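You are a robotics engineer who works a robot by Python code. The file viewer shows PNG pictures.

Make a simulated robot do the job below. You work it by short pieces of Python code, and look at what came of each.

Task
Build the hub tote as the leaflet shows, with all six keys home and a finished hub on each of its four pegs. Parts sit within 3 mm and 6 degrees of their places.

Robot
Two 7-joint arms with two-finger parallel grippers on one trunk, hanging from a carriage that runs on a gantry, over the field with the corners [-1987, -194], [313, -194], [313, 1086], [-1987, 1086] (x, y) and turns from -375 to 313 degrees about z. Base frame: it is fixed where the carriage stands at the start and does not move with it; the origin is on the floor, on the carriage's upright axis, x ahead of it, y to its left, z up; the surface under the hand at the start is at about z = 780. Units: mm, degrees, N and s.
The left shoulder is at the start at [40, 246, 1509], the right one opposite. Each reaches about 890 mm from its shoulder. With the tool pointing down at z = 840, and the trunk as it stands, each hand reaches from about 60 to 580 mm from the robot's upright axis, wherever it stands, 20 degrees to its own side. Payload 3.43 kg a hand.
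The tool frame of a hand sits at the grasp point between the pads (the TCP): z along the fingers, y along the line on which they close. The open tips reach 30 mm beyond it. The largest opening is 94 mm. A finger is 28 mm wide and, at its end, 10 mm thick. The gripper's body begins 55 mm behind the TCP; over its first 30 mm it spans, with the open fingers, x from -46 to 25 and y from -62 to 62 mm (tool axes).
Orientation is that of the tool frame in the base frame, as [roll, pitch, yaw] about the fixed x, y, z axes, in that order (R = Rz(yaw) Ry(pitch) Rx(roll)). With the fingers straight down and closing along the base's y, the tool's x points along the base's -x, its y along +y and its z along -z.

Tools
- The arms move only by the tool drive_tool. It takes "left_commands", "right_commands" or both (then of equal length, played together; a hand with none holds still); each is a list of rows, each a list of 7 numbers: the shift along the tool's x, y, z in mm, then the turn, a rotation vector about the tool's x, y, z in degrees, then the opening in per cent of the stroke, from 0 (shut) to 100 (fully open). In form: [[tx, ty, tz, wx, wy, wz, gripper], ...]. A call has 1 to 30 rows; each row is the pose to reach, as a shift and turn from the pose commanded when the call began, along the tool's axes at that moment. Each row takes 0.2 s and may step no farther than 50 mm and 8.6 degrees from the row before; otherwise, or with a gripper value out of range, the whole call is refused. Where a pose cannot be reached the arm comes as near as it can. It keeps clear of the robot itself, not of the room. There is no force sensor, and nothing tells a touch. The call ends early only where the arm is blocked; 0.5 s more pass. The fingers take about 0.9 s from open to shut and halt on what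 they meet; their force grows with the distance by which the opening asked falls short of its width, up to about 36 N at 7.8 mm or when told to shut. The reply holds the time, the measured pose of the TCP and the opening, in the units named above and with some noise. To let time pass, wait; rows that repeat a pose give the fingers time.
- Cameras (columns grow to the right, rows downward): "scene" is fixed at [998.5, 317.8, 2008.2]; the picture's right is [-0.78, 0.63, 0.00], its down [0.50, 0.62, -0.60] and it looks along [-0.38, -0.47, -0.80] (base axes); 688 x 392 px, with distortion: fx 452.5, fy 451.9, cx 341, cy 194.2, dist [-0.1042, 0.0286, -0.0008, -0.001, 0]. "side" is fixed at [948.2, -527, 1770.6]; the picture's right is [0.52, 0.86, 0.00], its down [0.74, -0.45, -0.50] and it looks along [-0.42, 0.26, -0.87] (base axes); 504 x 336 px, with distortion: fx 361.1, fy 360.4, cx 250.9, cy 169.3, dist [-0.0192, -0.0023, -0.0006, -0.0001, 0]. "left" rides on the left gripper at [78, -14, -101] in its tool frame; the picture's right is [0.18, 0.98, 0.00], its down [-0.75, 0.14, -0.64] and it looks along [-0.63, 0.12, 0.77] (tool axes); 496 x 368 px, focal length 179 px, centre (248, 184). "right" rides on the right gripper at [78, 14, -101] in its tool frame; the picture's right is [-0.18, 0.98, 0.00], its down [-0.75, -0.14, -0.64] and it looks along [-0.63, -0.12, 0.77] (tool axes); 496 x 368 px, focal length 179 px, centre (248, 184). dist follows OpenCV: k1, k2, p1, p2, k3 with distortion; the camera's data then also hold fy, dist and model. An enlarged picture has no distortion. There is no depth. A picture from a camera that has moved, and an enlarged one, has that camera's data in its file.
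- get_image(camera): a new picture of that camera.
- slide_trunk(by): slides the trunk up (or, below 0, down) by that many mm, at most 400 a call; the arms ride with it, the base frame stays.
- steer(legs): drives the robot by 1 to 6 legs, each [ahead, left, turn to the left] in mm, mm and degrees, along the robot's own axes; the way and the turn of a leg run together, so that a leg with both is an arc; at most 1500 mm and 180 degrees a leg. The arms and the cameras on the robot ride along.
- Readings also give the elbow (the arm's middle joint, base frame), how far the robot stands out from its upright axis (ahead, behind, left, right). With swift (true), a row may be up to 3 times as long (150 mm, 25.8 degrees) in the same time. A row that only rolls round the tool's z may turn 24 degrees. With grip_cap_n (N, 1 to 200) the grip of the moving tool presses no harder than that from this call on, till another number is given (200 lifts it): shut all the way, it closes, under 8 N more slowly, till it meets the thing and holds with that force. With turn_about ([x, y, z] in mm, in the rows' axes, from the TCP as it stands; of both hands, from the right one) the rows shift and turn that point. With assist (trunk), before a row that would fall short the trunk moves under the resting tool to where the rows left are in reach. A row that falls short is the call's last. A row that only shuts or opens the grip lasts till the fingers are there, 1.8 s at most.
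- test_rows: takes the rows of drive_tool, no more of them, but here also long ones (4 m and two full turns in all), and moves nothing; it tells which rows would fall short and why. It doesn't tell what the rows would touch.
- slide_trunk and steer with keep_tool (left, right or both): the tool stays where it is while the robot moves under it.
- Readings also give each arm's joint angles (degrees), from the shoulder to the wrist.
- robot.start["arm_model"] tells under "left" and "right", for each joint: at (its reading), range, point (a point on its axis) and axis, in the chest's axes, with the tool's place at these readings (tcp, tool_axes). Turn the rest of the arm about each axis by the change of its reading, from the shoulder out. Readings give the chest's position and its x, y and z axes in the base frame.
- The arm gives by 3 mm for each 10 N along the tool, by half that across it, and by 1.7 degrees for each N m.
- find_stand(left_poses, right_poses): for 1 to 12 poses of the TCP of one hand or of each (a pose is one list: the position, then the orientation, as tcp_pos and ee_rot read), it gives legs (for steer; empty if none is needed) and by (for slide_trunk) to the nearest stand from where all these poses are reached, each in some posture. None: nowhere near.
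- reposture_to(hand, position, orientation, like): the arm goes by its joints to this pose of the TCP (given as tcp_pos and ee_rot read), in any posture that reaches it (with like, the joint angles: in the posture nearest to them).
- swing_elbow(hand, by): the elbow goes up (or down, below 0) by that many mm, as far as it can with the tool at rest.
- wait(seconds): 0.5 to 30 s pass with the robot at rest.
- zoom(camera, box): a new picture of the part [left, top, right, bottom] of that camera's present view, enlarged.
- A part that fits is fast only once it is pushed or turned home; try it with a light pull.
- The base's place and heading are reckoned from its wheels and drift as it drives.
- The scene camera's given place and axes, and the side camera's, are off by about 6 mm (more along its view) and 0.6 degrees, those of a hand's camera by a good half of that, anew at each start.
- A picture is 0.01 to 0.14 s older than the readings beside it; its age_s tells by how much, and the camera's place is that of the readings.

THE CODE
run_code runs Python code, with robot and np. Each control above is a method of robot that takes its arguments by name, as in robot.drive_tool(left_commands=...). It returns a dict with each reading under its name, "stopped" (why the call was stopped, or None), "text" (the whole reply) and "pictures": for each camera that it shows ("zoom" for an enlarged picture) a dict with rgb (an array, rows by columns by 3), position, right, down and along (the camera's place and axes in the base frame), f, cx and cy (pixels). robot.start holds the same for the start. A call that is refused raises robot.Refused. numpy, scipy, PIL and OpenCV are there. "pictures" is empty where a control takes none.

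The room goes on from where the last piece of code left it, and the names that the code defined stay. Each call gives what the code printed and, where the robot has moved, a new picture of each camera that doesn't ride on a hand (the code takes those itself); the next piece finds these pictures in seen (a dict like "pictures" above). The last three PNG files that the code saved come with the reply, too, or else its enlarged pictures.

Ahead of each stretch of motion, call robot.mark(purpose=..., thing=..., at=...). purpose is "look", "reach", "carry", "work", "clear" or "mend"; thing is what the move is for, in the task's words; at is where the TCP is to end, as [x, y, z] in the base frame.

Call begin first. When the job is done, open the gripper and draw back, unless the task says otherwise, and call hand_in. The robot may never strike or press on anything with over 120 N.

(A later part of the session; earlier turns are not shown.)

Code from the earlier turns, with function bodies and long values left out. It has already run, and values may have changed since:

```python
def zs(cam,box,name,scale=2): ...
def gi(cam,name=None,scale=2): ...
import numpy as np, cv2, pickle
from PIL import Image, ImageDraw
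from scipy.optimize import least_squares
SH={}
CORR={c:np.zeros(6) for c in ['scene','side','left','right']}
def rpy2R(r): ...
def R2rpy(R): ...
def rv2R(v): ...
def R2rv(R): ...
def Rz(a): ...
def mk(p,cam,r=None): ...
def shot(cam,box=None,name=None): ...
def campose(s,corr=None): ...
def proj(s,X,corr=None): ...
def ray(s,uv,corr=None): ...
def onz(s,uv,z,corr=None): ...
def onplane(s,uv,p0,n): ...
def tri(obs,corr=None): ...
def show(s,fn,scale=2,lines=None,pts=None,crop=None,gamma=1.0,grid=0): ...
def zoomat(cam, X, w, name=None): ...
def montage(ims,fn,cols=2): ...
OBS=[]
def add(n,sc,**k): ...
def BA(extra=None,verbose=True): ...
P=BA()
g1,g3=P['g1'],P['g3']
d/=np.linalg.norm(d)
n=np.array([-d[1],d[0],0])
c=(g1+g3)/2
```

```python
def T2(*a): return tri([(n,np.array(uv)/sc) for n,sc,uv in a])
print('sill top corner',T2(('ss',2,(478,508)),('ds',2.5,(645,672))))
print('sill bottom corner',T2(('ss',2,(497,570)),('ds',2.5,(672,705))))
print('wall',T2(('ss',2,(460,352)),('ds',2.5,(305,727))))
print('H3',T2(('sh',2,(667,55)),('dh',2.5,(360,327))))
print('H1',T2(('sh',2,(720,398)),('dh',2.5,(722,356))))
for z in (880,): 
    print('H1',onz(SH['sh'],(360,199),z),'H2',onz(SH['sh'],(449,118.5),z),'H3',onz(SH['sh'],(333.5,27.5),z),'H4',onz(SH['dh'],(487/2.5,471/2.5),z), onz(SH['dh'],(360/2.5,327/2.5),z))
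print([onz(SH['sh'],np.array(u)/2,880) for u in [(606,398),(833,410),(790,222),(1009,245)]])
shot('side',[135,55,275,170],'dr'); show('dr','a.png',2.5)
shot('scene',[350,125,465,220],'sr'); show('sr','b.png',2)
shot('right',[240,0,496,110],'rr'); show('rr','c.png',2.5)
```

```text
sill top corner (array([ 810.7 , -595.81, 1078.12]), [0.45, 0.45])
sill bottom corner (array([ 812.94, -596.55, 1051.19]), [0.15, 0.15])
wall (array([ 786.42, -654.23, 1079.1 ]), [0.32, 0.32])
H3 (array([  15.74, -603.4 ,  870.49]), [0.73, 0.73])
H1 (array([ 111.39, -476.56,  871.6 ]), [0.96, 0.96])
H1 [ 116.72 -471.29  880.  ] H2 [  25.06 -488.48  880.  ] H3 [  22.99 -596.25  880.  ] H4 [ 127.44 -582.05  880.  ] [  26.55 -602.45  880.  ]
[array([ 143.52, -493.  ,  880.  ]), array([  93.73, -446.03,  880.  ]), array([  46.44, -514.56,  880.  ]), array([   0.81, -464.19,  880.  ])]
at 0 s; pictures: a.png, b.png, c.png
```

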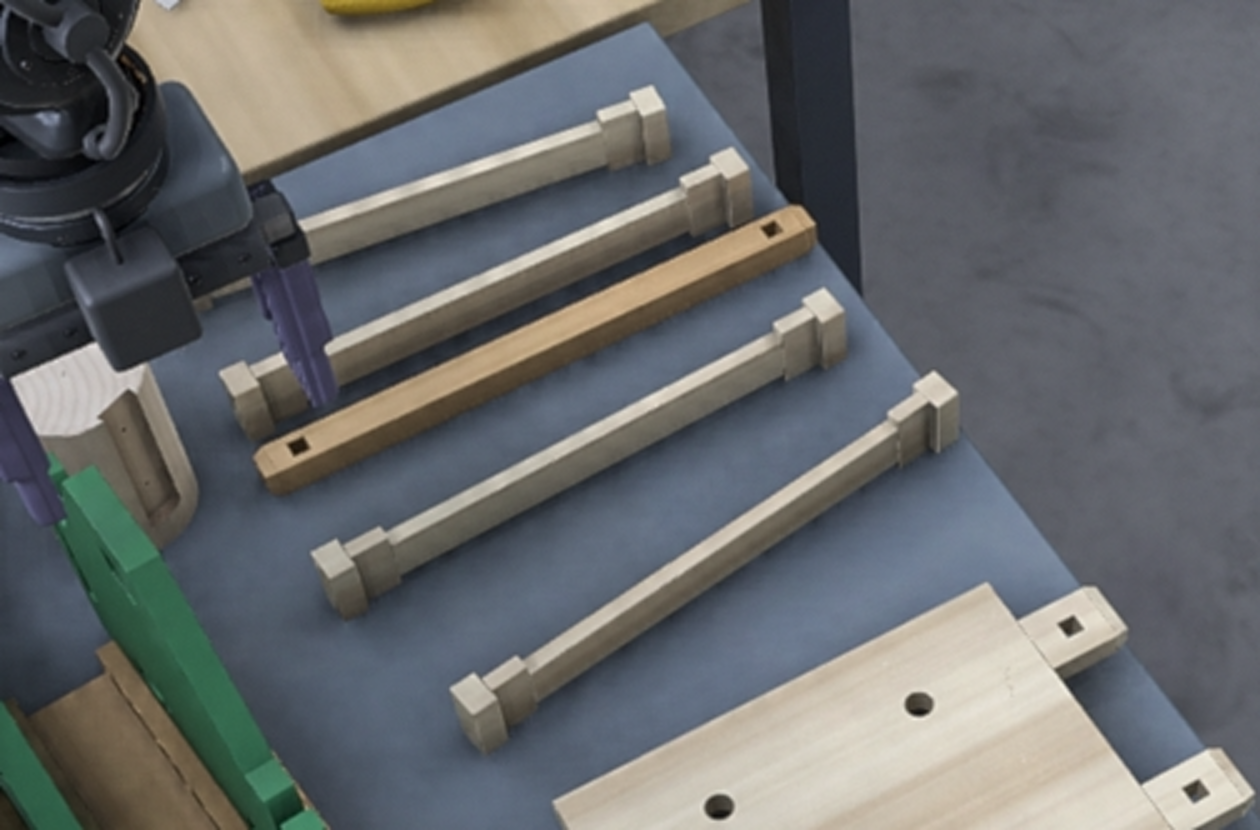

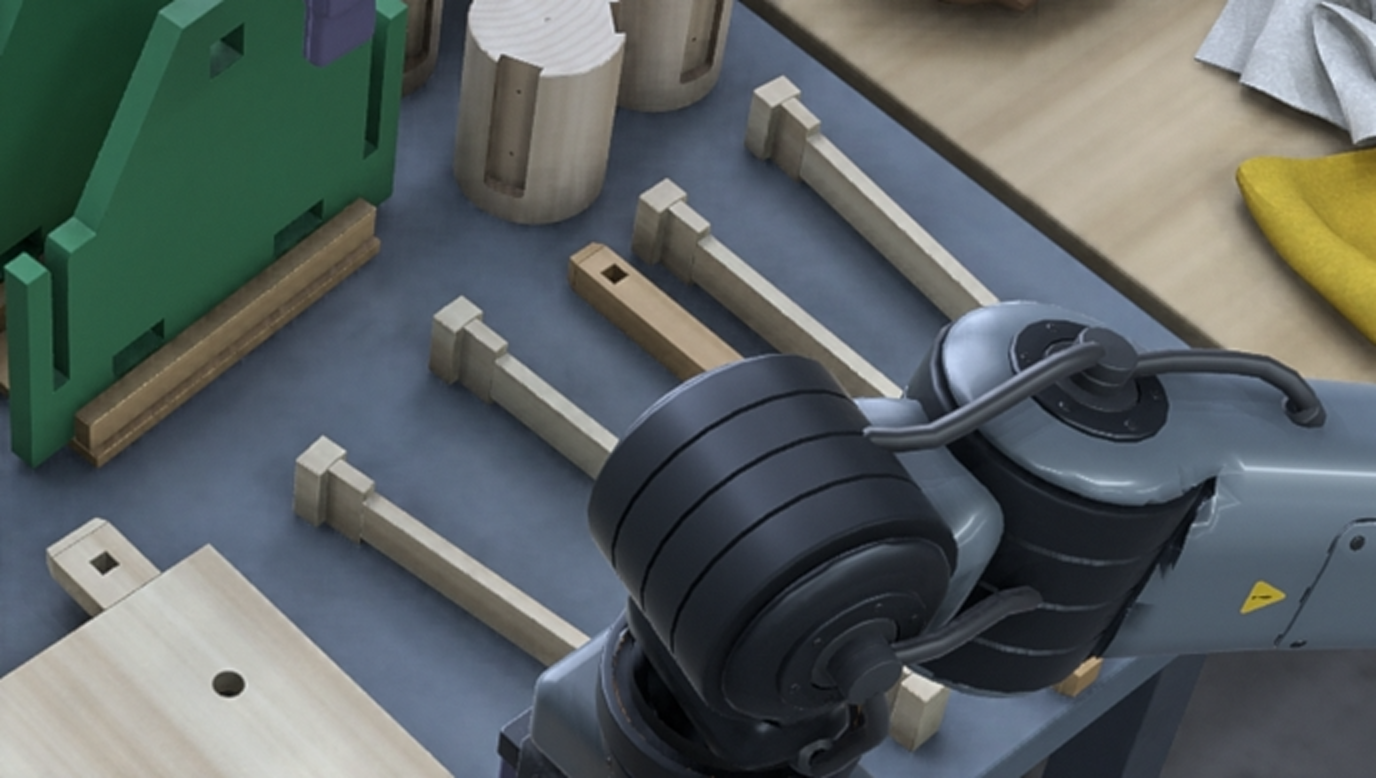

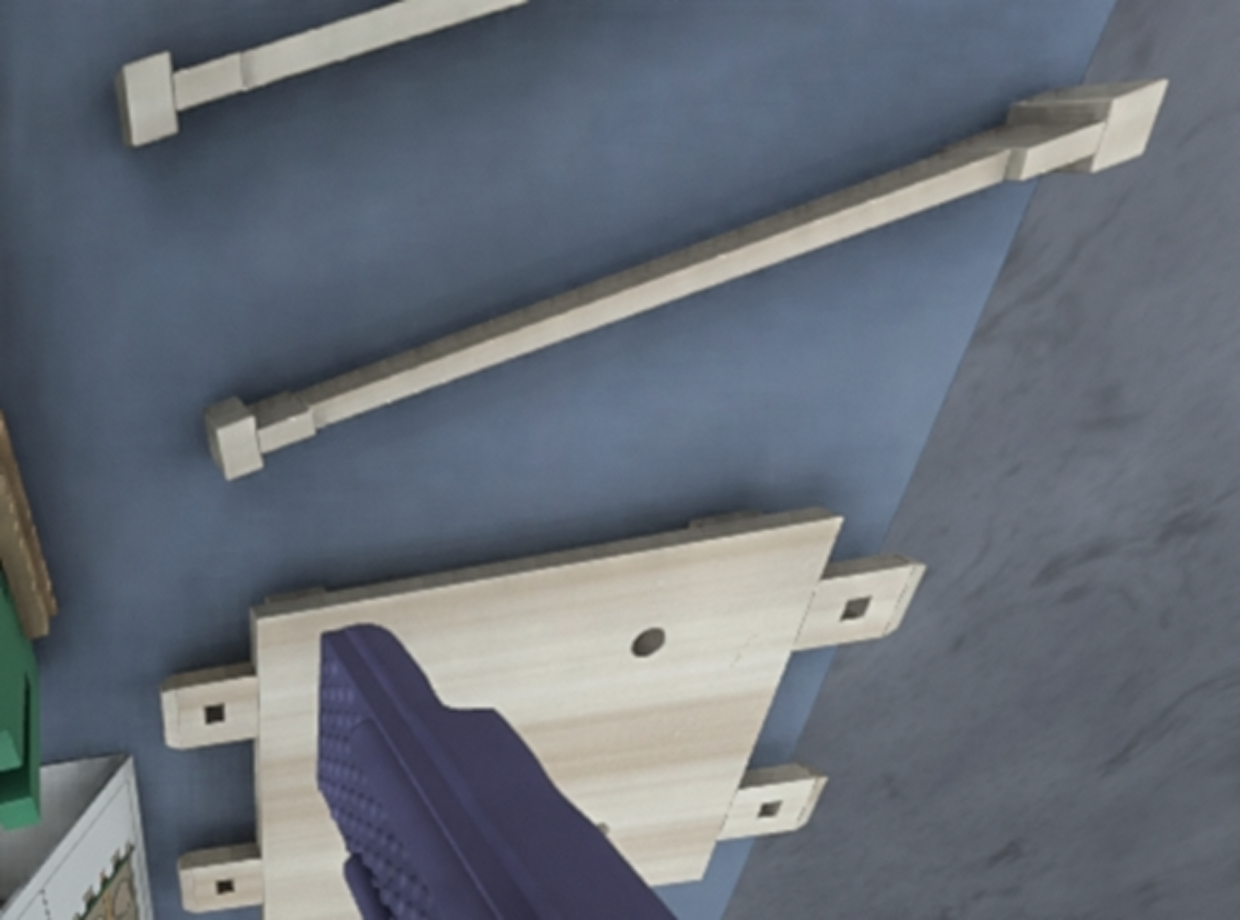

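```python
lib2 = r'''
from scipy.spatial import ConvexHull
def T4(p,R=None):
    T=np.eye(4); T[:3,3]=p
    if R is not None: T[:3,:3]=R
    return T
def TP(x,y,z,yaw=0,rx=0,ry=0): return T4([x,y,z],Rz(yaw)@rv2R([rx,ry,0]))
def ap(T,X): return np.asarray(X,float)@T[:3,:3].T+T[:3,3]
inv=np.linalg.inv
class M:
    def __init__(s): s.E=[]; s.S=[]; s.C=[]
    def loop(s,P,close=True):
        P=[np.array(p,float) for p in P]
        for a,b in zip(P,P[1:]+([P[0]] if close else [])): s.E.append((a,b))
    def box(s,x0,x1,y0,y1,z0,z1,edges=True):
        V=np.array([[x,y,z] for x in(x0,x1) for y in(y0,y1) for z in(z0,z1)],float); s.S.append(V)
        if edges:
            for i,j in[(0,1),(2,3),(4,5),(6,7),(0,2),(1,3),(4,6),(5,7),(0,4),(1,5),(2,6),(3,7)]: s.E.append((V[i],V[j]))
    def circ(s,c,r,n=24): s.loop([[c[0]+r*np.cos(a),c[1]+r*np.sin(a),c[2]] for a in np.arange(n)*2*np.pi/n]) 
    def cyl(s,c,r,z0,z1,sil=True,inset=0):
        a=np.arange(24)*np.pi/12
        s.S.append(np.array([[c[0]+r*.985*np.cos(t),c[1]+r*.985*np.sin(t),z] for t in a for z in(z0,z1)]))
        if sil: s.C.append((np.array([c[0],c[1],z0+inset],float),np.array([c[0],c[1],z1-inset],float),r))
    def tf(s,T):
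        m=M(); m.E=[(ap(T,a),ap(T,b)) for a,b in s.E]; m.S=[ap(T,V) for V in s.S]; m.C=[(ap(T,a),ap(T,b),r) for a,b,r in s.C]; return m
    def __add__(s,o):
        m=M(); m.E=s.E+o.E; m.S=s.S+o.S; m.C=s.C+o.C; return m
    def occ(s):
        m=M(); m.S=s.S; return m
    def segs(s,cp):
        E=list(s.E)
        for a,b,r in s.C:
            ax=(b-a)/np.linalg.norm(b-a); v=cp-a; v=v-ax*(v@ax); D=np.linalg.norm(v); v/=D; w=np.cross(ax,v); c=r/D; sn=np.sqrt(max(1-c*c,0))
            for k in(1,-1): o=r*(c*v+k*sn*w); E.append((a+o,b+o))
        return np.array(E).reshape(-1,2,3)
def visible(X,cp,S,eps=0.25):
    vis=np.ones(len(X),bool); D=cp-X; L=np.linalg.norm(D,axis=1); D=D/L[:,None]
    for V in S:
        H=np.unique(np.round(ConvexHull(V).equations,5),axis=0); N=H[:,:3]; b=H[:,3]+eps
        a=X@N.T+b; dn=D@N.T
        with np.errstate(divide='ignore',invalid='ignore'): t=-a/dn
        t0=np.where(dn<-1e-9,t,-np.inf).max(1); t1=np.where(dn>1e-9,t,np.inf).min(1)
        out=((np.abs(dn)<=1e-9)&(a>0)).any(1)
        vis&=~((np.maximum(t0,0)<np.minimum(t1,L))&~out)
    return vis
def samples(s,m,step=5,margin=2.5):
    cp,R=campose(s); E=m.segs(cp); H,W=s['rgb'].shape[:2]
    ok=(((E-cp)@R)[...,2]>10).all(1); q=proj(s,E); I=[];T=[]
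    for i in np.where(ok)[0]:
        l=np.linalg.norm(q[i,1]-q[i,0])
        if l<1 or l>2e4: continue
        n=int((l-2*margin)/step)+1
        tt=[0.5] if n<=1 else np.linspace(margin/l,1-margin/l,n)
        I+=[i]*len(tt); T+=list(tt)
    I=np.array(I,int);T=np.array(T)
    if len(I)==0: return I,T
    X=E[I,0]*(1-T[:,None])+E[I,1]*T[:,None]; u=proj(s,X)
    k=(u[:,0]>3)&(u[:,0]<W-3)&(u[:,1]>3)&(u[:,1]<H-3); I,T,X,u=I[k],T[k],X[k],u[k]
    k=visible(X,cp,m.S)
    for poly in s.get('mask',[]):
        k&=np.array([cv2.pointPolygonTest(np.array(poly,np.float32),(float(a),float(b)),False)<0 for a,b in u],bool)
    return I[k],T[k]
def measure(s,m,R,step=5,thr=3.0):
    I,T=samples(s,m,step)
    if len(I)==0: return I,T,np.zeros((0,2)),np.zeros((0,2)),np.zeros(0)
    E=m.segs(campose(s)[0]); X=E[I,0]*(1-T[:,None])+E[I,1]*T[:,None]; u=proj(s,X)
    d=proj(s,X+(E[I,1]-E[I,0])*1e-3)-u; d/=np.linalg.norm(d,axis=1)[:,None]; n=np.c_[-d[:,1],d[:,0]]
    if 'flt' not in s: s['flt']=cv2.GaussianBlur(s['rgb'].astype(np.float32),(0,0),0.7)
    o=np.arange(-R-1,R+1.01,0.25); prof=0
    for a in(-1.5,0,1.5):
        Q=u[:,None]+n[:,None]*o[None,:,None]+d[:,None]*a-0.5
        prof=prof+cv2.remap(s['flt'],Q[...,0].astype(np.float32),Q[...,1].astype(np.float32),cv2.INTER_CUBIC,borderMode=cv2.BORDER_REPLICATE)/3
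    g=np.linalg.norm(prof[:,4:]-prof[:,:-4],axis=2)/np.sqrt(3); oo=o[2:-2]
    pk=np.zeros_like(g,bool); pk[:,1:-1]=(g[:,1:-1]>=g[:,:-2])&(g[:,1:-1]>g[:,2:])&(g[:,1:-1]>thr)
    sc=np.where(pk,np.sqrt(g)*np.exp(-0.5*(oo/(R*0.8))**2),0); j=sc.argmax(1); ok=sc.max(1)>0; j=np.clip(j,1,len(oo)-2); r=np.arange(len(j))
    a,b,c=g[r,j-1],g[r,j],g[r,j+1]; off=oo[j]+0.25*np.clip(0.5*(a-c)/(a-2*b+c-1e-9),-1,1)
    w=np.minimum(b/12,1)**0.5
    return I[ok],T[ok],(u+n*off[:,None])[ok],n[ok],w[ok]
def fit(build,x0,shots,sig=None,Rs=(6,4,2.5,2),step=5,verbose=True,thr=3.0,W=None):
    # build(params[,shot]) -> model; x0: dict; sig: dict of prior sigmas (default 20)
    keys=list(x0); x=np.array([x0[k] for k in keys],float); xs=x.copy(); sg=np.array([(sig or {}).get(k,20) for k in keys],float)
    shots=[SH[s] if isinstance(s,str) else s for s in shots]
    two=build.__code__.co_argcount==2
    def ms(x):
        p=dict(zip(keys,x))
        if two: return [build(p,s) for s in shots]
        m=build(p); return [m]*len(shots)
    for R in Rs:
        me=[measure(s,m,R,step,thr) for s,m in zip(shots,ms(x))]
        def res(x):
            r=[]
            for k,(s,m,(I,T,u,n,w)) in enumerate(zip(shots,ms(x),me)):
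                if len(I)==0: continue
                E=m.segs(campose(s)[0]); X=E[I,0]*(1-T[:,None])+E[I,1]*T[:,None]
                r.append(((proj(s,X)-u)*n).sum(1)*w*(W[k] if W else 1))
            return np.concatenate(r+[np.zeros(0)])
        c=max(R/4,0.5)
        for it in range(5):
            r=res(x); J=np.array([(res(x+e*0.02)-r)/0.02 for e in np.eye(len(x))]).T
            wt=1/(1+(r/c)**2); A=J.T@(J*wt[:,None])+np.diag(1/sg**2)
            x=x-np.linalg.solve(A,J.T@(wt*r)+(x-xs)/sg**2)
    r=res(x); sd=np.sqrt(np.diag(np.linalg.inv(A)))
    if verbose: print('n',[len(m[0]) for m in me],'med|r|',round(float(np.median(np.abs(r))),2),' '.join(f'{k}={v:.2f}({e:.2f})' for k,v,e in zip(keys,x,sd)))
    return {k:float(v) for k,v in zip(keys,x)}
def ov(s,m,fn=None,scale=2,crop=None,gamma=1.0,col=(255,0,0),**kw):
    if isinstance(s,str): s=SH[s]
    a=show(s,None,scale,crop=crop,gamma=gamma,**kw); I,T=samples(s,m,3,0.5); E=m.segs(campose(s)[0])
    if len(I):
        u=proj(s,E[I,0]*(1-T[:,None])+E[I,1]*T[:,None])
        if crop is not None: u=u-[max(int(crop[0]),0),max(int(crop[1]),0)]
        for q in u*scale-0.5: cv2.circle(a,(int(round(q[0]*16)),int(round(q[1]*16))),10,col,-1,cv2.LINE_AA,4)
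    if fn: Image.fromarray(a).save(fn)
    return a
D=dict(bw=90,bl=110,bt=15,tw=15,tl=45,tx=50,ky=129.5,kh=4.5,kw=4.5,hr=6.3,hx=50,hy=50,tc=5,tz=0.2,
  ew=113,eh=200,et=7,etop=26,esx=74,esz=116,s0=89.5,s1=100.5,sz=40,mw=16,mz0=14,mz1=31,hw=9,hz0=160,hz1=179)
def board(p={}):   # origin: centre of the top face
    d={**D,**p}; m=M(); m.box(-d['bw'],d['bw'],-d['bl'],d['bl'],-d['bt'],0)
    for sx in(1,-1):
        for sy in(1,-1):
            m.circ([sx*d['hx'],sy*d['hy'],0],d['hr'],16); x=sx*d['tx']; y1=sy*(d['bl']+d['tl']-d['tc']); y0=sy*d['bl']; z=d['tz']; w=d['tw']
            m.box(x-w,x+w,y0,y1,-d['bt'],z,False)
            for k in(1,-1): m.loop([[x+k*w,y0,z],[x+k*w,y1,z]],False); m.loop([[x+k*w,y0,-d['bt']],[x+k*w,y1,-d['bt']]],False)
            y=sy*d['ky']; m.loop([[x-d['kw'],y-d['kh'],z],[x+d['kw'],y-d['kh'],z],[x+d['kw'],y+d['kh'],z],[x-d['kw'],y+d['kh'],z]])
    return m
def endw(p={}):   # origin: centre of the bottom face; x across, y through
    d={**D,**p}; m=M(); t=d['et']
    h=[(d['ew'],0),(d['ew'],d['esz']),(d['s1']+1.5,d['esz']),(d['s1'],d['esz']-3),(d['s1'],d['sz']),(d['s0'],d['sz']),(d['s0'],d['esz']-3),(d['s0']-1.5,d['esz']),(d['esx'],d['esz']),(d['etop'],d['eh'])]
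    Pn=h+[(-x,z) for x,z in h[::-1]]
    for y in(t,-t):
        m.loop([[x,y,z] for x,z in Pn])
        for x in(50,-50): m.loop([[x-d['mw'],y,d['mz0']],[x+d['mw'],y,d['mz0']],[x+d['mw'],y,d['mz1']],[x-d['mw'],y,d['mz1']]])
        m.loop([[-d['hw'],y,d['hz0']],[d['hw'],y,d['hz0']],[d['hw'],y,d['hz1']],[-d['hw'],y,d['hz1']]])
    for i,(x,z) in enumerate(Pn):
        if i not in(3,6,13,16): m.loop([[x,t,z],[x,-t,z]],False)
    m.box(-d['s0'],d['s0'],-t,t,0,d['esz'],False); m.box(-d['ew'],d['ew'],-t,t,0,d['sz'],False)
    for k in(1,-1): m.box(k*d['s1'],k*d['ew'],-t,t,0,d['esz'],False)
    m.S.append(np.array([[k*x,y,z] for k in(1,-1) for y in(t,-t) for x,z in[(d['esx'],d['esz']),(d['etop'],d['eh'])]],float))
    return m
'''
open('lib2.py','w').write(lib2); exec(lib2)
SH['sb']['mask']=[np.array([(940,270),(1080,130),(1376,0),(1376,778),(1190,740),(1070,520),(940,480)])/2]
SH['rb']['mask']=[np.array([(310,310),(430,310),(500,425),(580,425),(860,760),(1000,900),(420,900),(310,560)])/2.5]
f=fit(lambda p:board(p).tf(TP(p['x'],p['y'],p['z'],p['yaw'])),dict(x=472.6,y=-272.4,z=810.4,yaw=0.15,**{k:D[k] for k in 'bw bl bt tw tx ky kh kw hr hx hy'.split()}),['sb','db','rb','lb'],Rs=(4,3,2))
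mb=board(f).tf(TP(f['x'],f['y'],f['z'],f['yaw']))
ov('db',mb,'a.png',2.5)
def two(p): return endw(p).tf(TP(p['x1'],p['y1'],p['z'],p['a1']))+endw(p).tf(TP(p['x2'],p['y2'],p['z'],p['a2']))
shot('side',[85,105,185,200],'de')
g=fit(two,dict(x1=289.7,y1=-494.8,a1=5.3,x2=297,y2=-569.4,a2=5.3,z=785.5,**{k:D[k] for k in 'ew eh et etop esx esz s0 s1 sz mw mz1 hw hz0 hz1'.split()}),['se','re','de','se2'],Rs=(5,3,2))
ov('se2',two(g),'b.png',2,gamma=.7); ov('re',two(g),'c.png',2.5,gamma=.7)
```

```text
n [437, 429, 413, 301] med|r| 0.12 x=472.82(0.03) y=-272.21(0.04) z=810.55(0.06) yaw=0.17(0.02) bw=90.13(0.04) bl=110.30(0.05) bt=13.52(0.15) tw=14.99(0.05) tx=50.08(0.05) ky=129.44(0.13) kh=4.48(0.13) kw=4.47(0.13) hr=6.44(0.07) hx=50.05(0.09) hy=50.15(0.09)
n [483, 641, 483, 496] med|r| 0.2 x1=289.38(0.06) y1=-494.84(0.04) a1=5.75(0.03) x2=297.11(0.05) y2=-570.71(0.05) a2=5.81(0.04) z=784.54(0.15) ew=114.14(0.07) eh=200.25(0.18) et=6.88(0.03) etop=25.89(0.11) esx=74.97(0.12) esz=118.01(0.18) s0=91.43(0.08) s1=100.96(0.07) sz=39.76(0.37) mw=15.77(0.20) mz1=33.88(0.24) hw=9.77(0.27) hz0=160.30(0.52) hz1=179.58(0.36)
at 0 s; pictures: a.png, b.png, c.png
```

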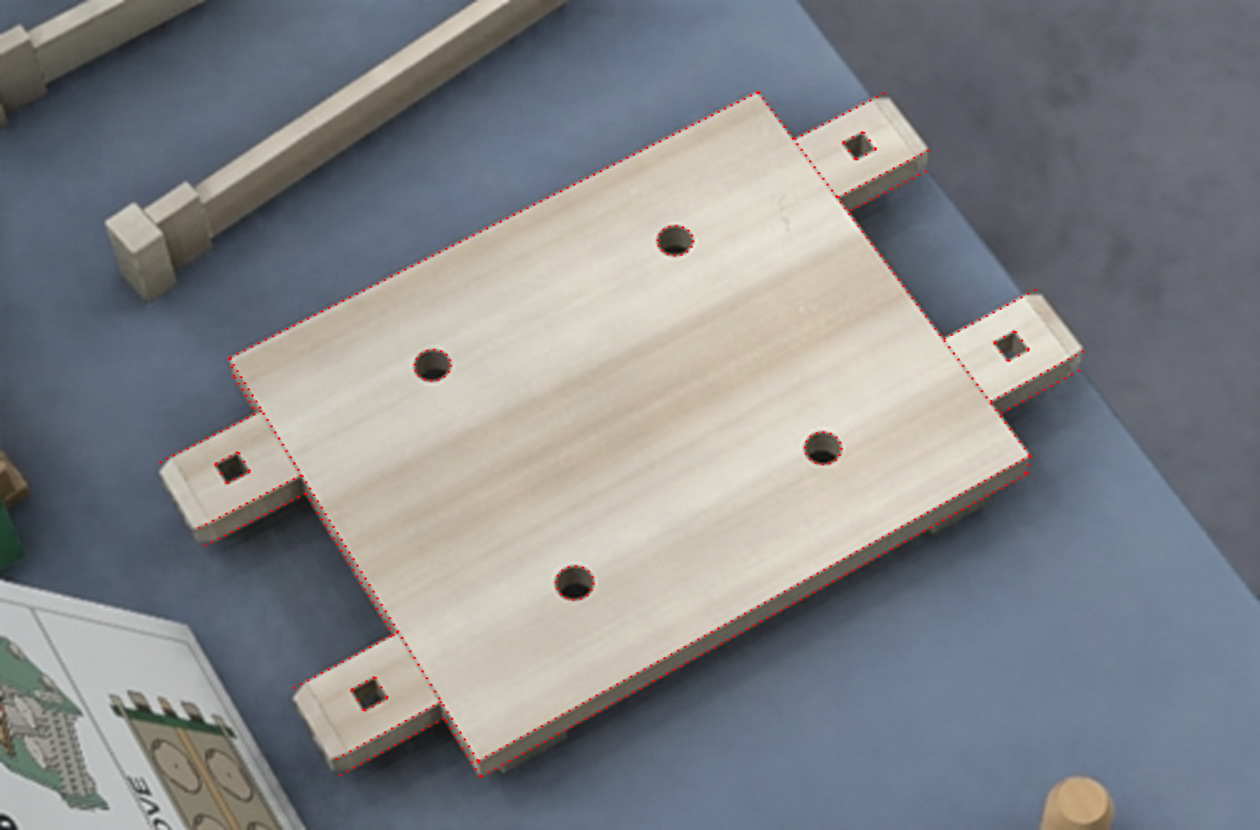

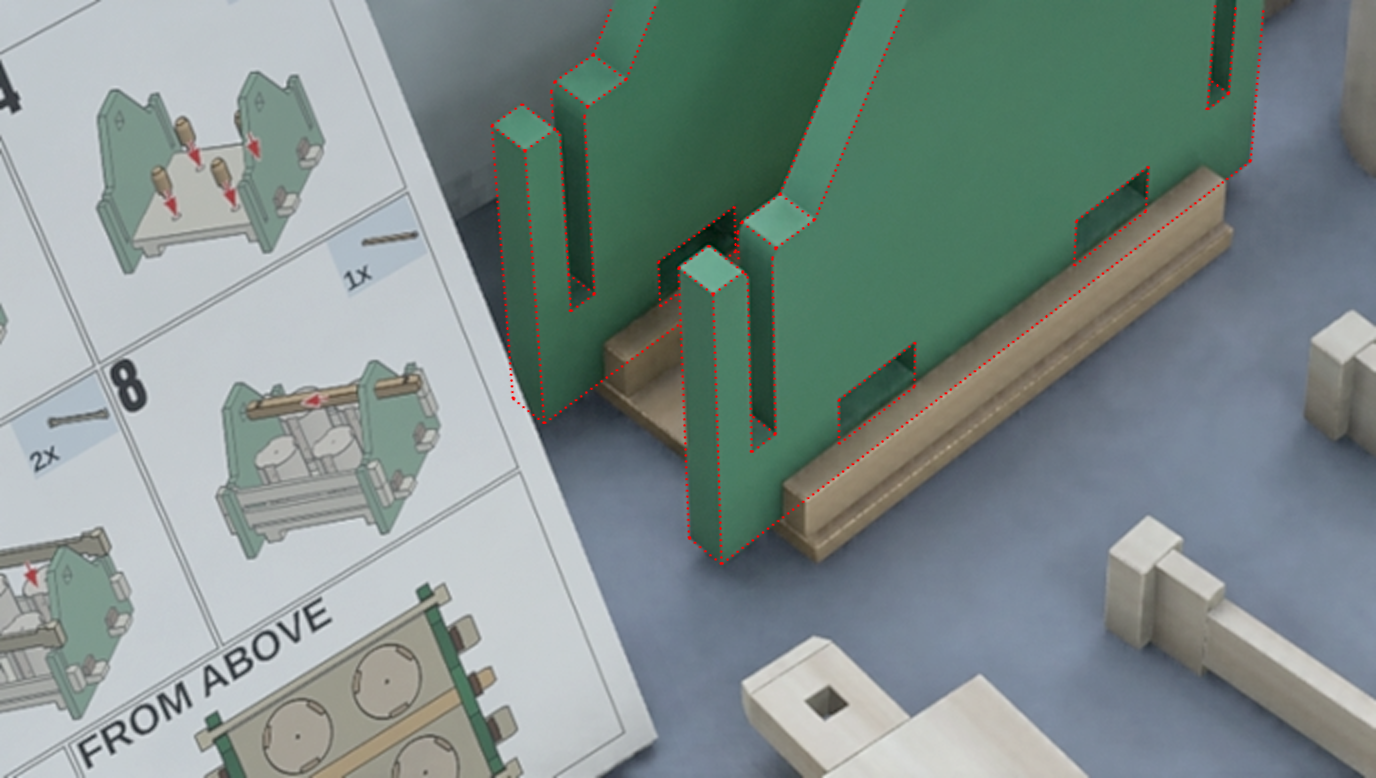

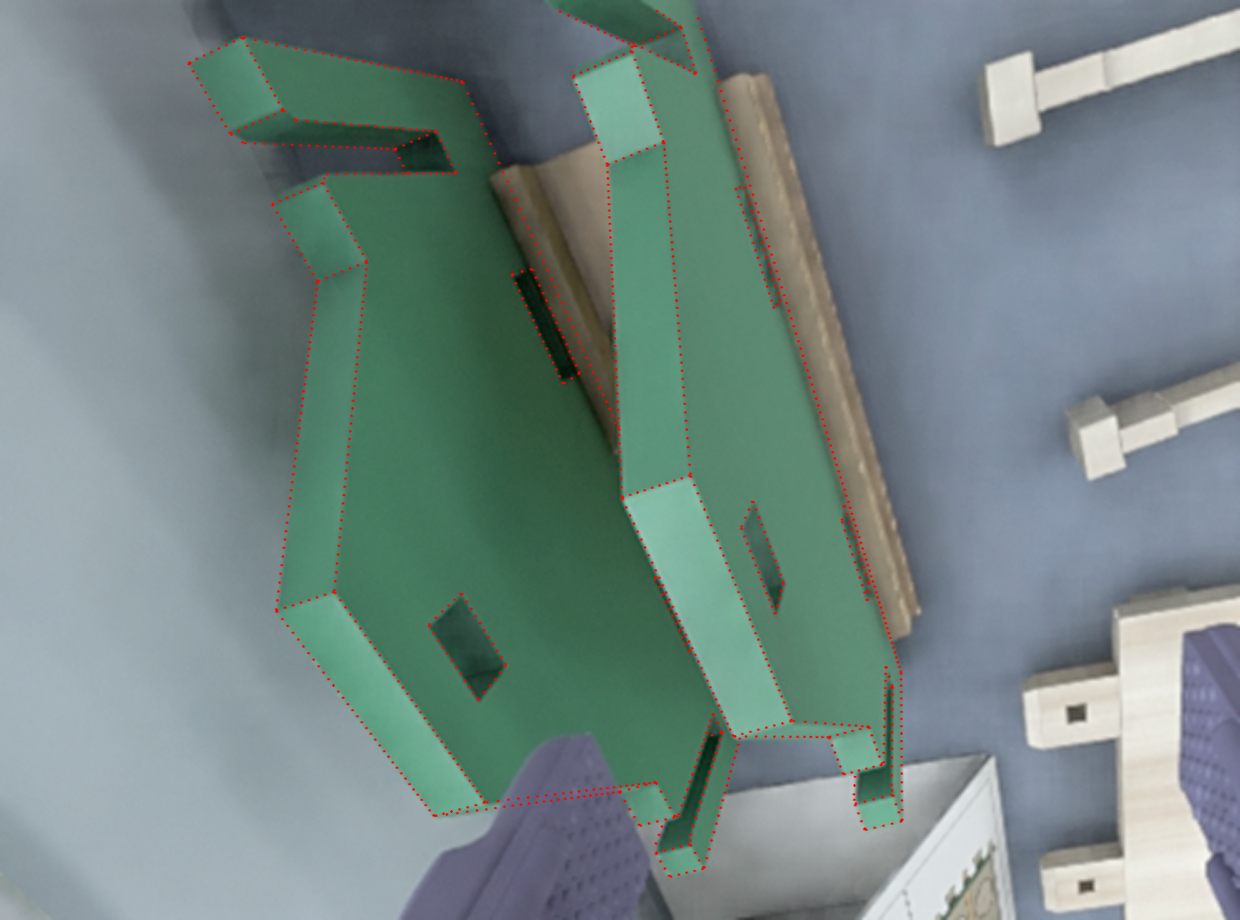

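```python
D.update(bt=14,hr=6.45,ew=114,etop=26,esx=75,esz=118,s0=91.3,s1=100.9,mw=15.8,mz0=18.2,mz1=33.8,hw=9.8,hz0=160.2,hz1=179.8)
for nm,u in dict(r1a=(470,688),r1b=(936,385),r2a=(331,555),r2b=(822,303),r3a=(239,378),r3b=(729,163),r4b=(647,98)).items(): print(nm,onz(SH['dr'],np.array(u)/2.5,812))
print(T2(('dr',2.5,(470,688)),('sr',2,(320,454))),T2(('dr',2.5,(331,555)),('sr',2,(457,313))),T2(('dr',2.5,(239,378)),('sr',2,(661,196))),onz(SH['sr'],(388,46),812))
print('handle',T2(('dr',2.5,(298,445)),('sr',2,(614,273))),onz(SH['dr'],(771/2.5,230/2.5),796))
zoomat('side',[790,-330,810],84,'dk1'); zoomat('side',[790,-190,810],84,'dk2'); zoomat('scene',[780,-330,810],115,'sk1'); zoomat('scene',[780,-190,810],115,'sk2')
shot('left',[75,140,158,200],'lk1'); shot('left',[75,100,160,160],'lp1')
show('lk1','a.png',2.5); show('lp1','b.png',2.5); show('sk2','c.png',2)
```

```text
r1a [ 313.93 -387.95  812.  ]
r1b [ 274.47 -124.65  812.  ]
r2a [ 216.85 -410.45  812.  ]
r2b [ 202.98 -145.84  812.  ]
r3a [ 100.74 -405.    812.  ]
r3b [ 100.27 -140.55  812.  ]
r4b [  39.91 -154.86  812.  ]
(array([ 316.28, -388.13,  813.51]), [1.15, 1.15]) (array([ 218.36, -410.53,  812.88]), [0.67, 0.67]) (array([ 100.7 , -404.97,  811.81]), [0.1, 0.1]) [  14.61 -418.39  812.  ]
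handle (array([ 136.68, -395.08,  794.02]), [0.08, 0.08]) [ 136.44 -137.84  796.  ]
at 0 s; pictures: a.png, b.png, c.png
```

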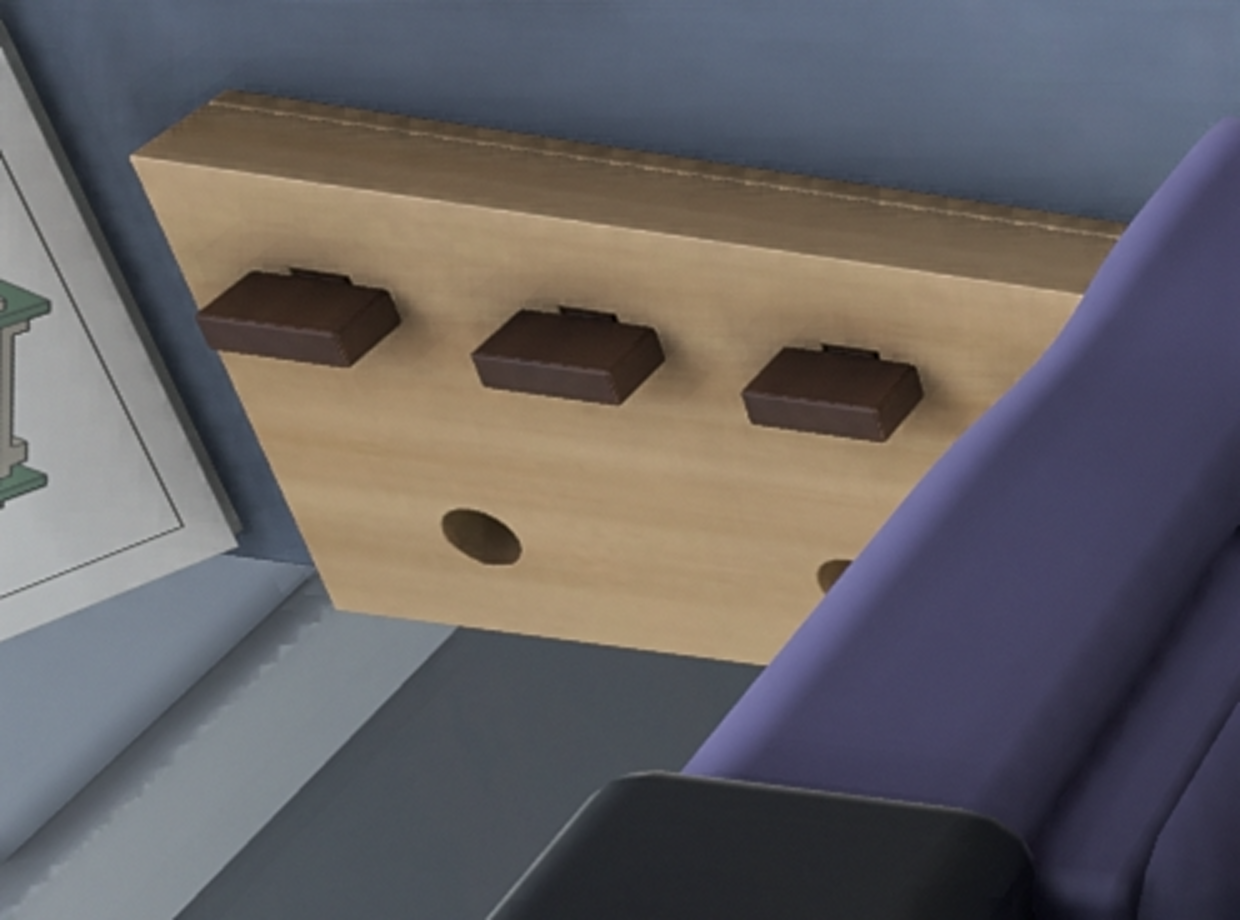

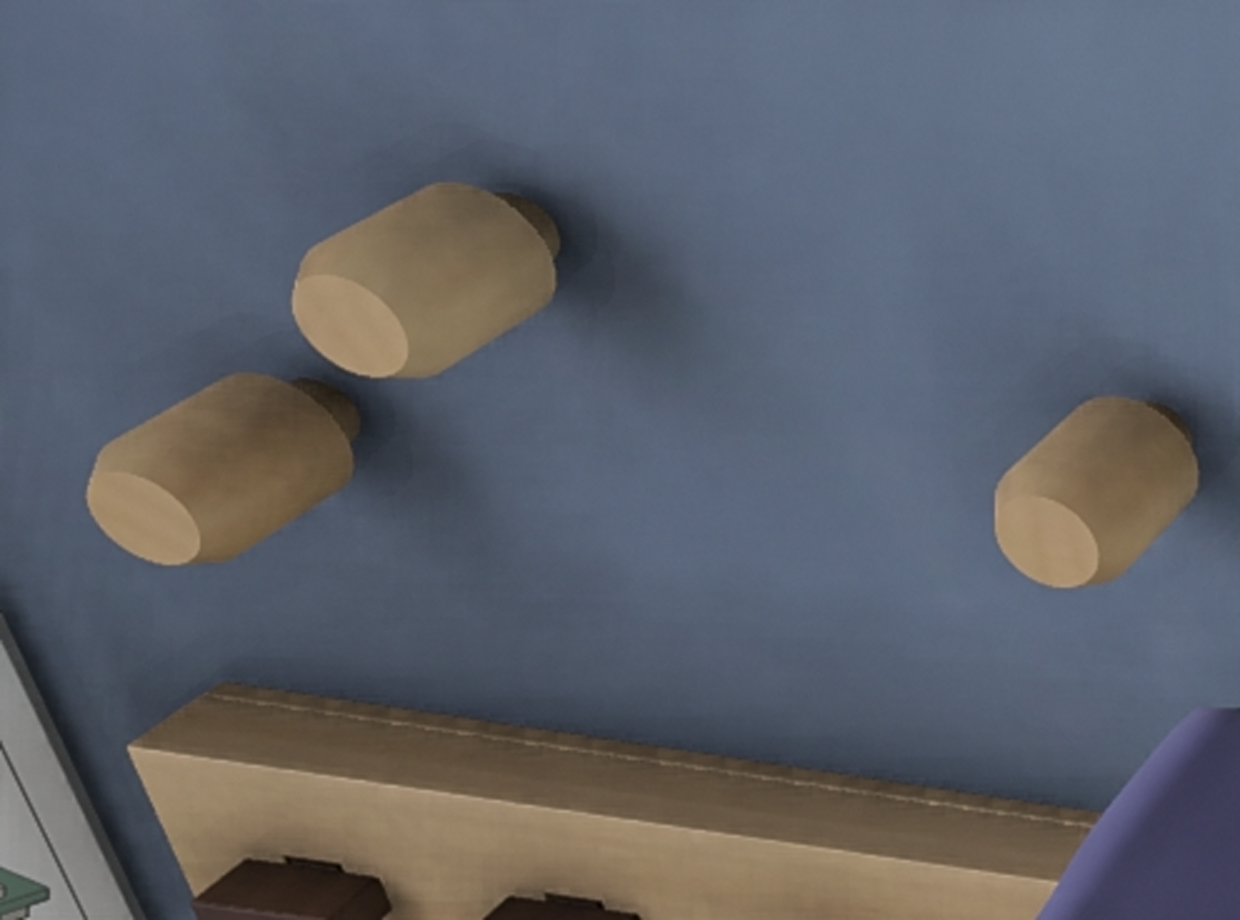

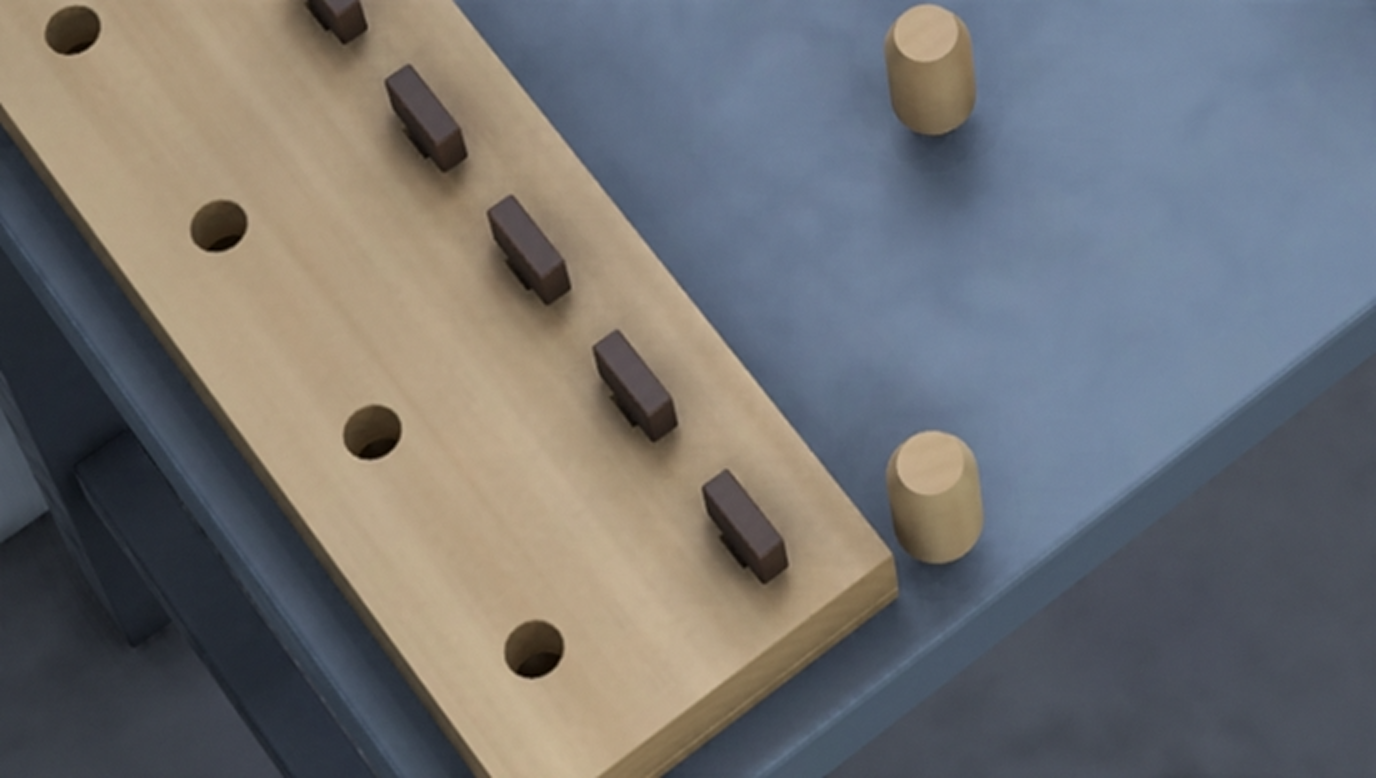

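```python
lib3=r'''
D.update(rL=140,rh=14,rn=22,rH=34,rw=9.5,rt=4,rm0=5,rm1=29,hL=150,hs=8,hk=129.5,hkw=4.5,Kw=12,Kt=3.5,Kh=16,Ks=4,KL=20,pr=10,pt=7.5,pc=5,pb=33,ps=6,pL=45,Hr=35,HH=90)
def rail(p={}):  # origin: centre of the bottom, along y
    d={**D,**p}; m=M(); L=d['rL']; a=L-d['rh']; b=a-d['rn']
    for k in(1,-1):
        m.box(-d['rw'],d['rw'],k*a,k*L,0,d['rH']); m.box(-d['rt'],d['rt'],k*b,k*a,0,d['rH'])
    m.box(-d['rt'],d['rt'],-b,b,d['rm0'],d['rm1']); return m
def handle(p={}):  # origin: centre, along y
    d={**D,**p}; m=M(); s=d['hs']; L=d['hL']-5
    m.box(-s,s,-L,L,-s,s,False)
    for a in(s,-s):
        for b in(s,-s): m.loop([[a,-L,b],[a,L,b]],False)
    w=d['hkw']
    for k in(1,-1):
        y=k*d['hk']; m.loop([[-w,y-w,s],[w,y-w,s],[w,y+w,s],[-w,y+w,s]])
        e=s-2; m.loop([[-e,k*d['hL'],-e],[e,k*d['hL'],-e],[e,k*d['hL'],e],[-e,k*d['hL'],e]])
    return m
def key(p={},shank=False):  # origin: centre of the head's top; the head is long along y
    d={**D,**p}; m=M(); m.box(-d['Kt'],d['Kt'],-d['Kw'],d['Kw'],-d['Kh'],0)
    if shank: m.box(-d['Kt'],d['Kt'],-d['Ks'],d['Ks'],-d['Kh']-d['KL'],-d['Kh'])
    return m
def peg(p={},spig=True):  # origin: centre of the top
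    d={**D,**p}; m=M(); m.circ([0,0,0],d['pt'],20); m.cyl([0,0],d['pr'],-d['pb'],-d['pc']); m.circ([0,0,-d['pb']],d['pr'],20); m.cyl([0,0],d['pt'],-d['pc'],0,False)
    if spig: m.cyl([0,0],d['ps'],-d['pL']+2,-d['pb'])
    return m
def hub(p={},slots=True):  # origin: centre of the top; a slot faces +x
    d={**D,**p}; m=M(); r=d['Hr']; m.cyl([0,0],r,-d['HH'],0,True,2); m.circ([0,0,-d['HH']],r,36)
    if slots:
        h=np.radians(d.get('Ha',18))
        for k in range(3):
            a0=k*2*np.pi/3; m.loop([[r*np.cos(t),r*np.sin(t),0] for t in np.linspace(a0+h,a0+2*np.pi/3-h,9)],False)
            for t in(a0+h,a0-h): m.loop([[r*np.cos(t),r*np.sin(t),0],[r*np.cos(t),r*np.sin(t),-70]],False)
            c,s=np.cos(a0),np.sin(a0); q=d.get('Hq',27); m.loop([[q*c+10*s,q*s-10*c,0],[q*c-10*s,q*s+10*c,0]],False)
    else: m.circ([0,0,0],r,36)
    return m
'''
open('lib3.py','w').write(lib3); exec(lib3)
SH['sr']['mask']=[np.array([(500,778),(500,700),(585,620),(585,480),(700,370),(800,345),(900,390),(950,310),(1100,300),(1376,370),(1376,660),(1100,670),(900,680),(890,778)])/2]
SH['dr']['mask']=[np.array([(0,0),(190,80),(300,190),(345,400),(305,410),(250,290),(200,340),(0,400)])/2.5]
def rails(p):
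    m=M()
    for i in range(4): m=m+rail(p).tf(TP(p[f'x{i}'],p[f'y{i}'],p['z'],p[f'a{i}']))
    return m+handle(p).tf(TP(p['hx_'],p['hy_'],p['z']+p['hs'],p['ha']))
x0=dict(x0=294.2,y0=-256.3,a0=8.5,x1=210,y1=-278.1,a1=3,x2=100.5,y2=-272.8,a2=0.1,x3=27.3,y3=-286.6,a3=-5.5,z=778,hx_=135.5,hy_=-266,ha=0.3,**{k:D[k] for k in 'rL rh rn rH rw rt rm0 rm1 hL hs hk hkw'.split()})
fr=fit(rails,x0,['dr','sr','rr'],Rs=(5,3,2,2))
ov('dr',rails(fr),'a.png',2.5); ov('sr',rails(fr),'b.png',2)
print(T2(('dk',2.5,(372,549)),('sk',2,(487,152))),T2(('dk',2.5,(850,248)),('sk',2,(793,543))))
def keys(p):
    m=M()
    for i in range(6): m=m+key(p).tf(TP(p['x'],p['y'],p['z'],p['a'])@TP(0,(i-2.5)*p['d'],0))
    return m
fk=fit(keys,dict(x=790.5,y=-266,z=820,a=0.1,d=45,Kw=12,Kt=3.5,Kh=16),['dk1','dk2','sk1','sk2','lk1'],Rs=(8,5,3,2))
ov('lk1',keys(fk),'c.png',2.5)
```

```text
n [787, 539, 408] med|r| 0.22 x0=296.78(0.05) y0=-256.53(0.13) a0=8.79(0.03) x1=211.43(0.09) y1=-277.83(0.13) a1=3.07(0.06) x2=100.22(0.14) y2=-272.43(0.21) a2=-0.16(0.09) x3=27.65(0.15) y3=-286.74(0.23) a3=-6.18(0.09) z=776.66(0.32) hx_=136.60(0.29) hy_=-264.99(0.33) ha=0.42(0.08) rL=139.11(0.13) rh=13.19(0.17) rn=20.03(0.21) rH=35.38(0.34) rw=8.78(0.10) rt=4.00(0.04) rm0=5.88(0.35) rm1=29.45(0.33) hL=150.34(0.33) hs=9.08(0.09) hk=129.14(0.67) hkw=4.41(0.43)
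(array([ 790.5 , -381.8 ,  821.82]), [0.22, 0.22]) (array([ 789.9 , -152.78,  819.54]), [0.31, 0.31])
n [193, 175, 168, 173, 148] med|r| 0.36 x=790.01(0.03) y=-266.36(0.04) z=819.38(0.08) a=0.06(0.02) d=46.11(0.03) Kw=11.76(0.05) Kt=3.76(0.03) Kh=15.41(0.17)
at 0 s; pictures: a.png, b.png, c.png
```

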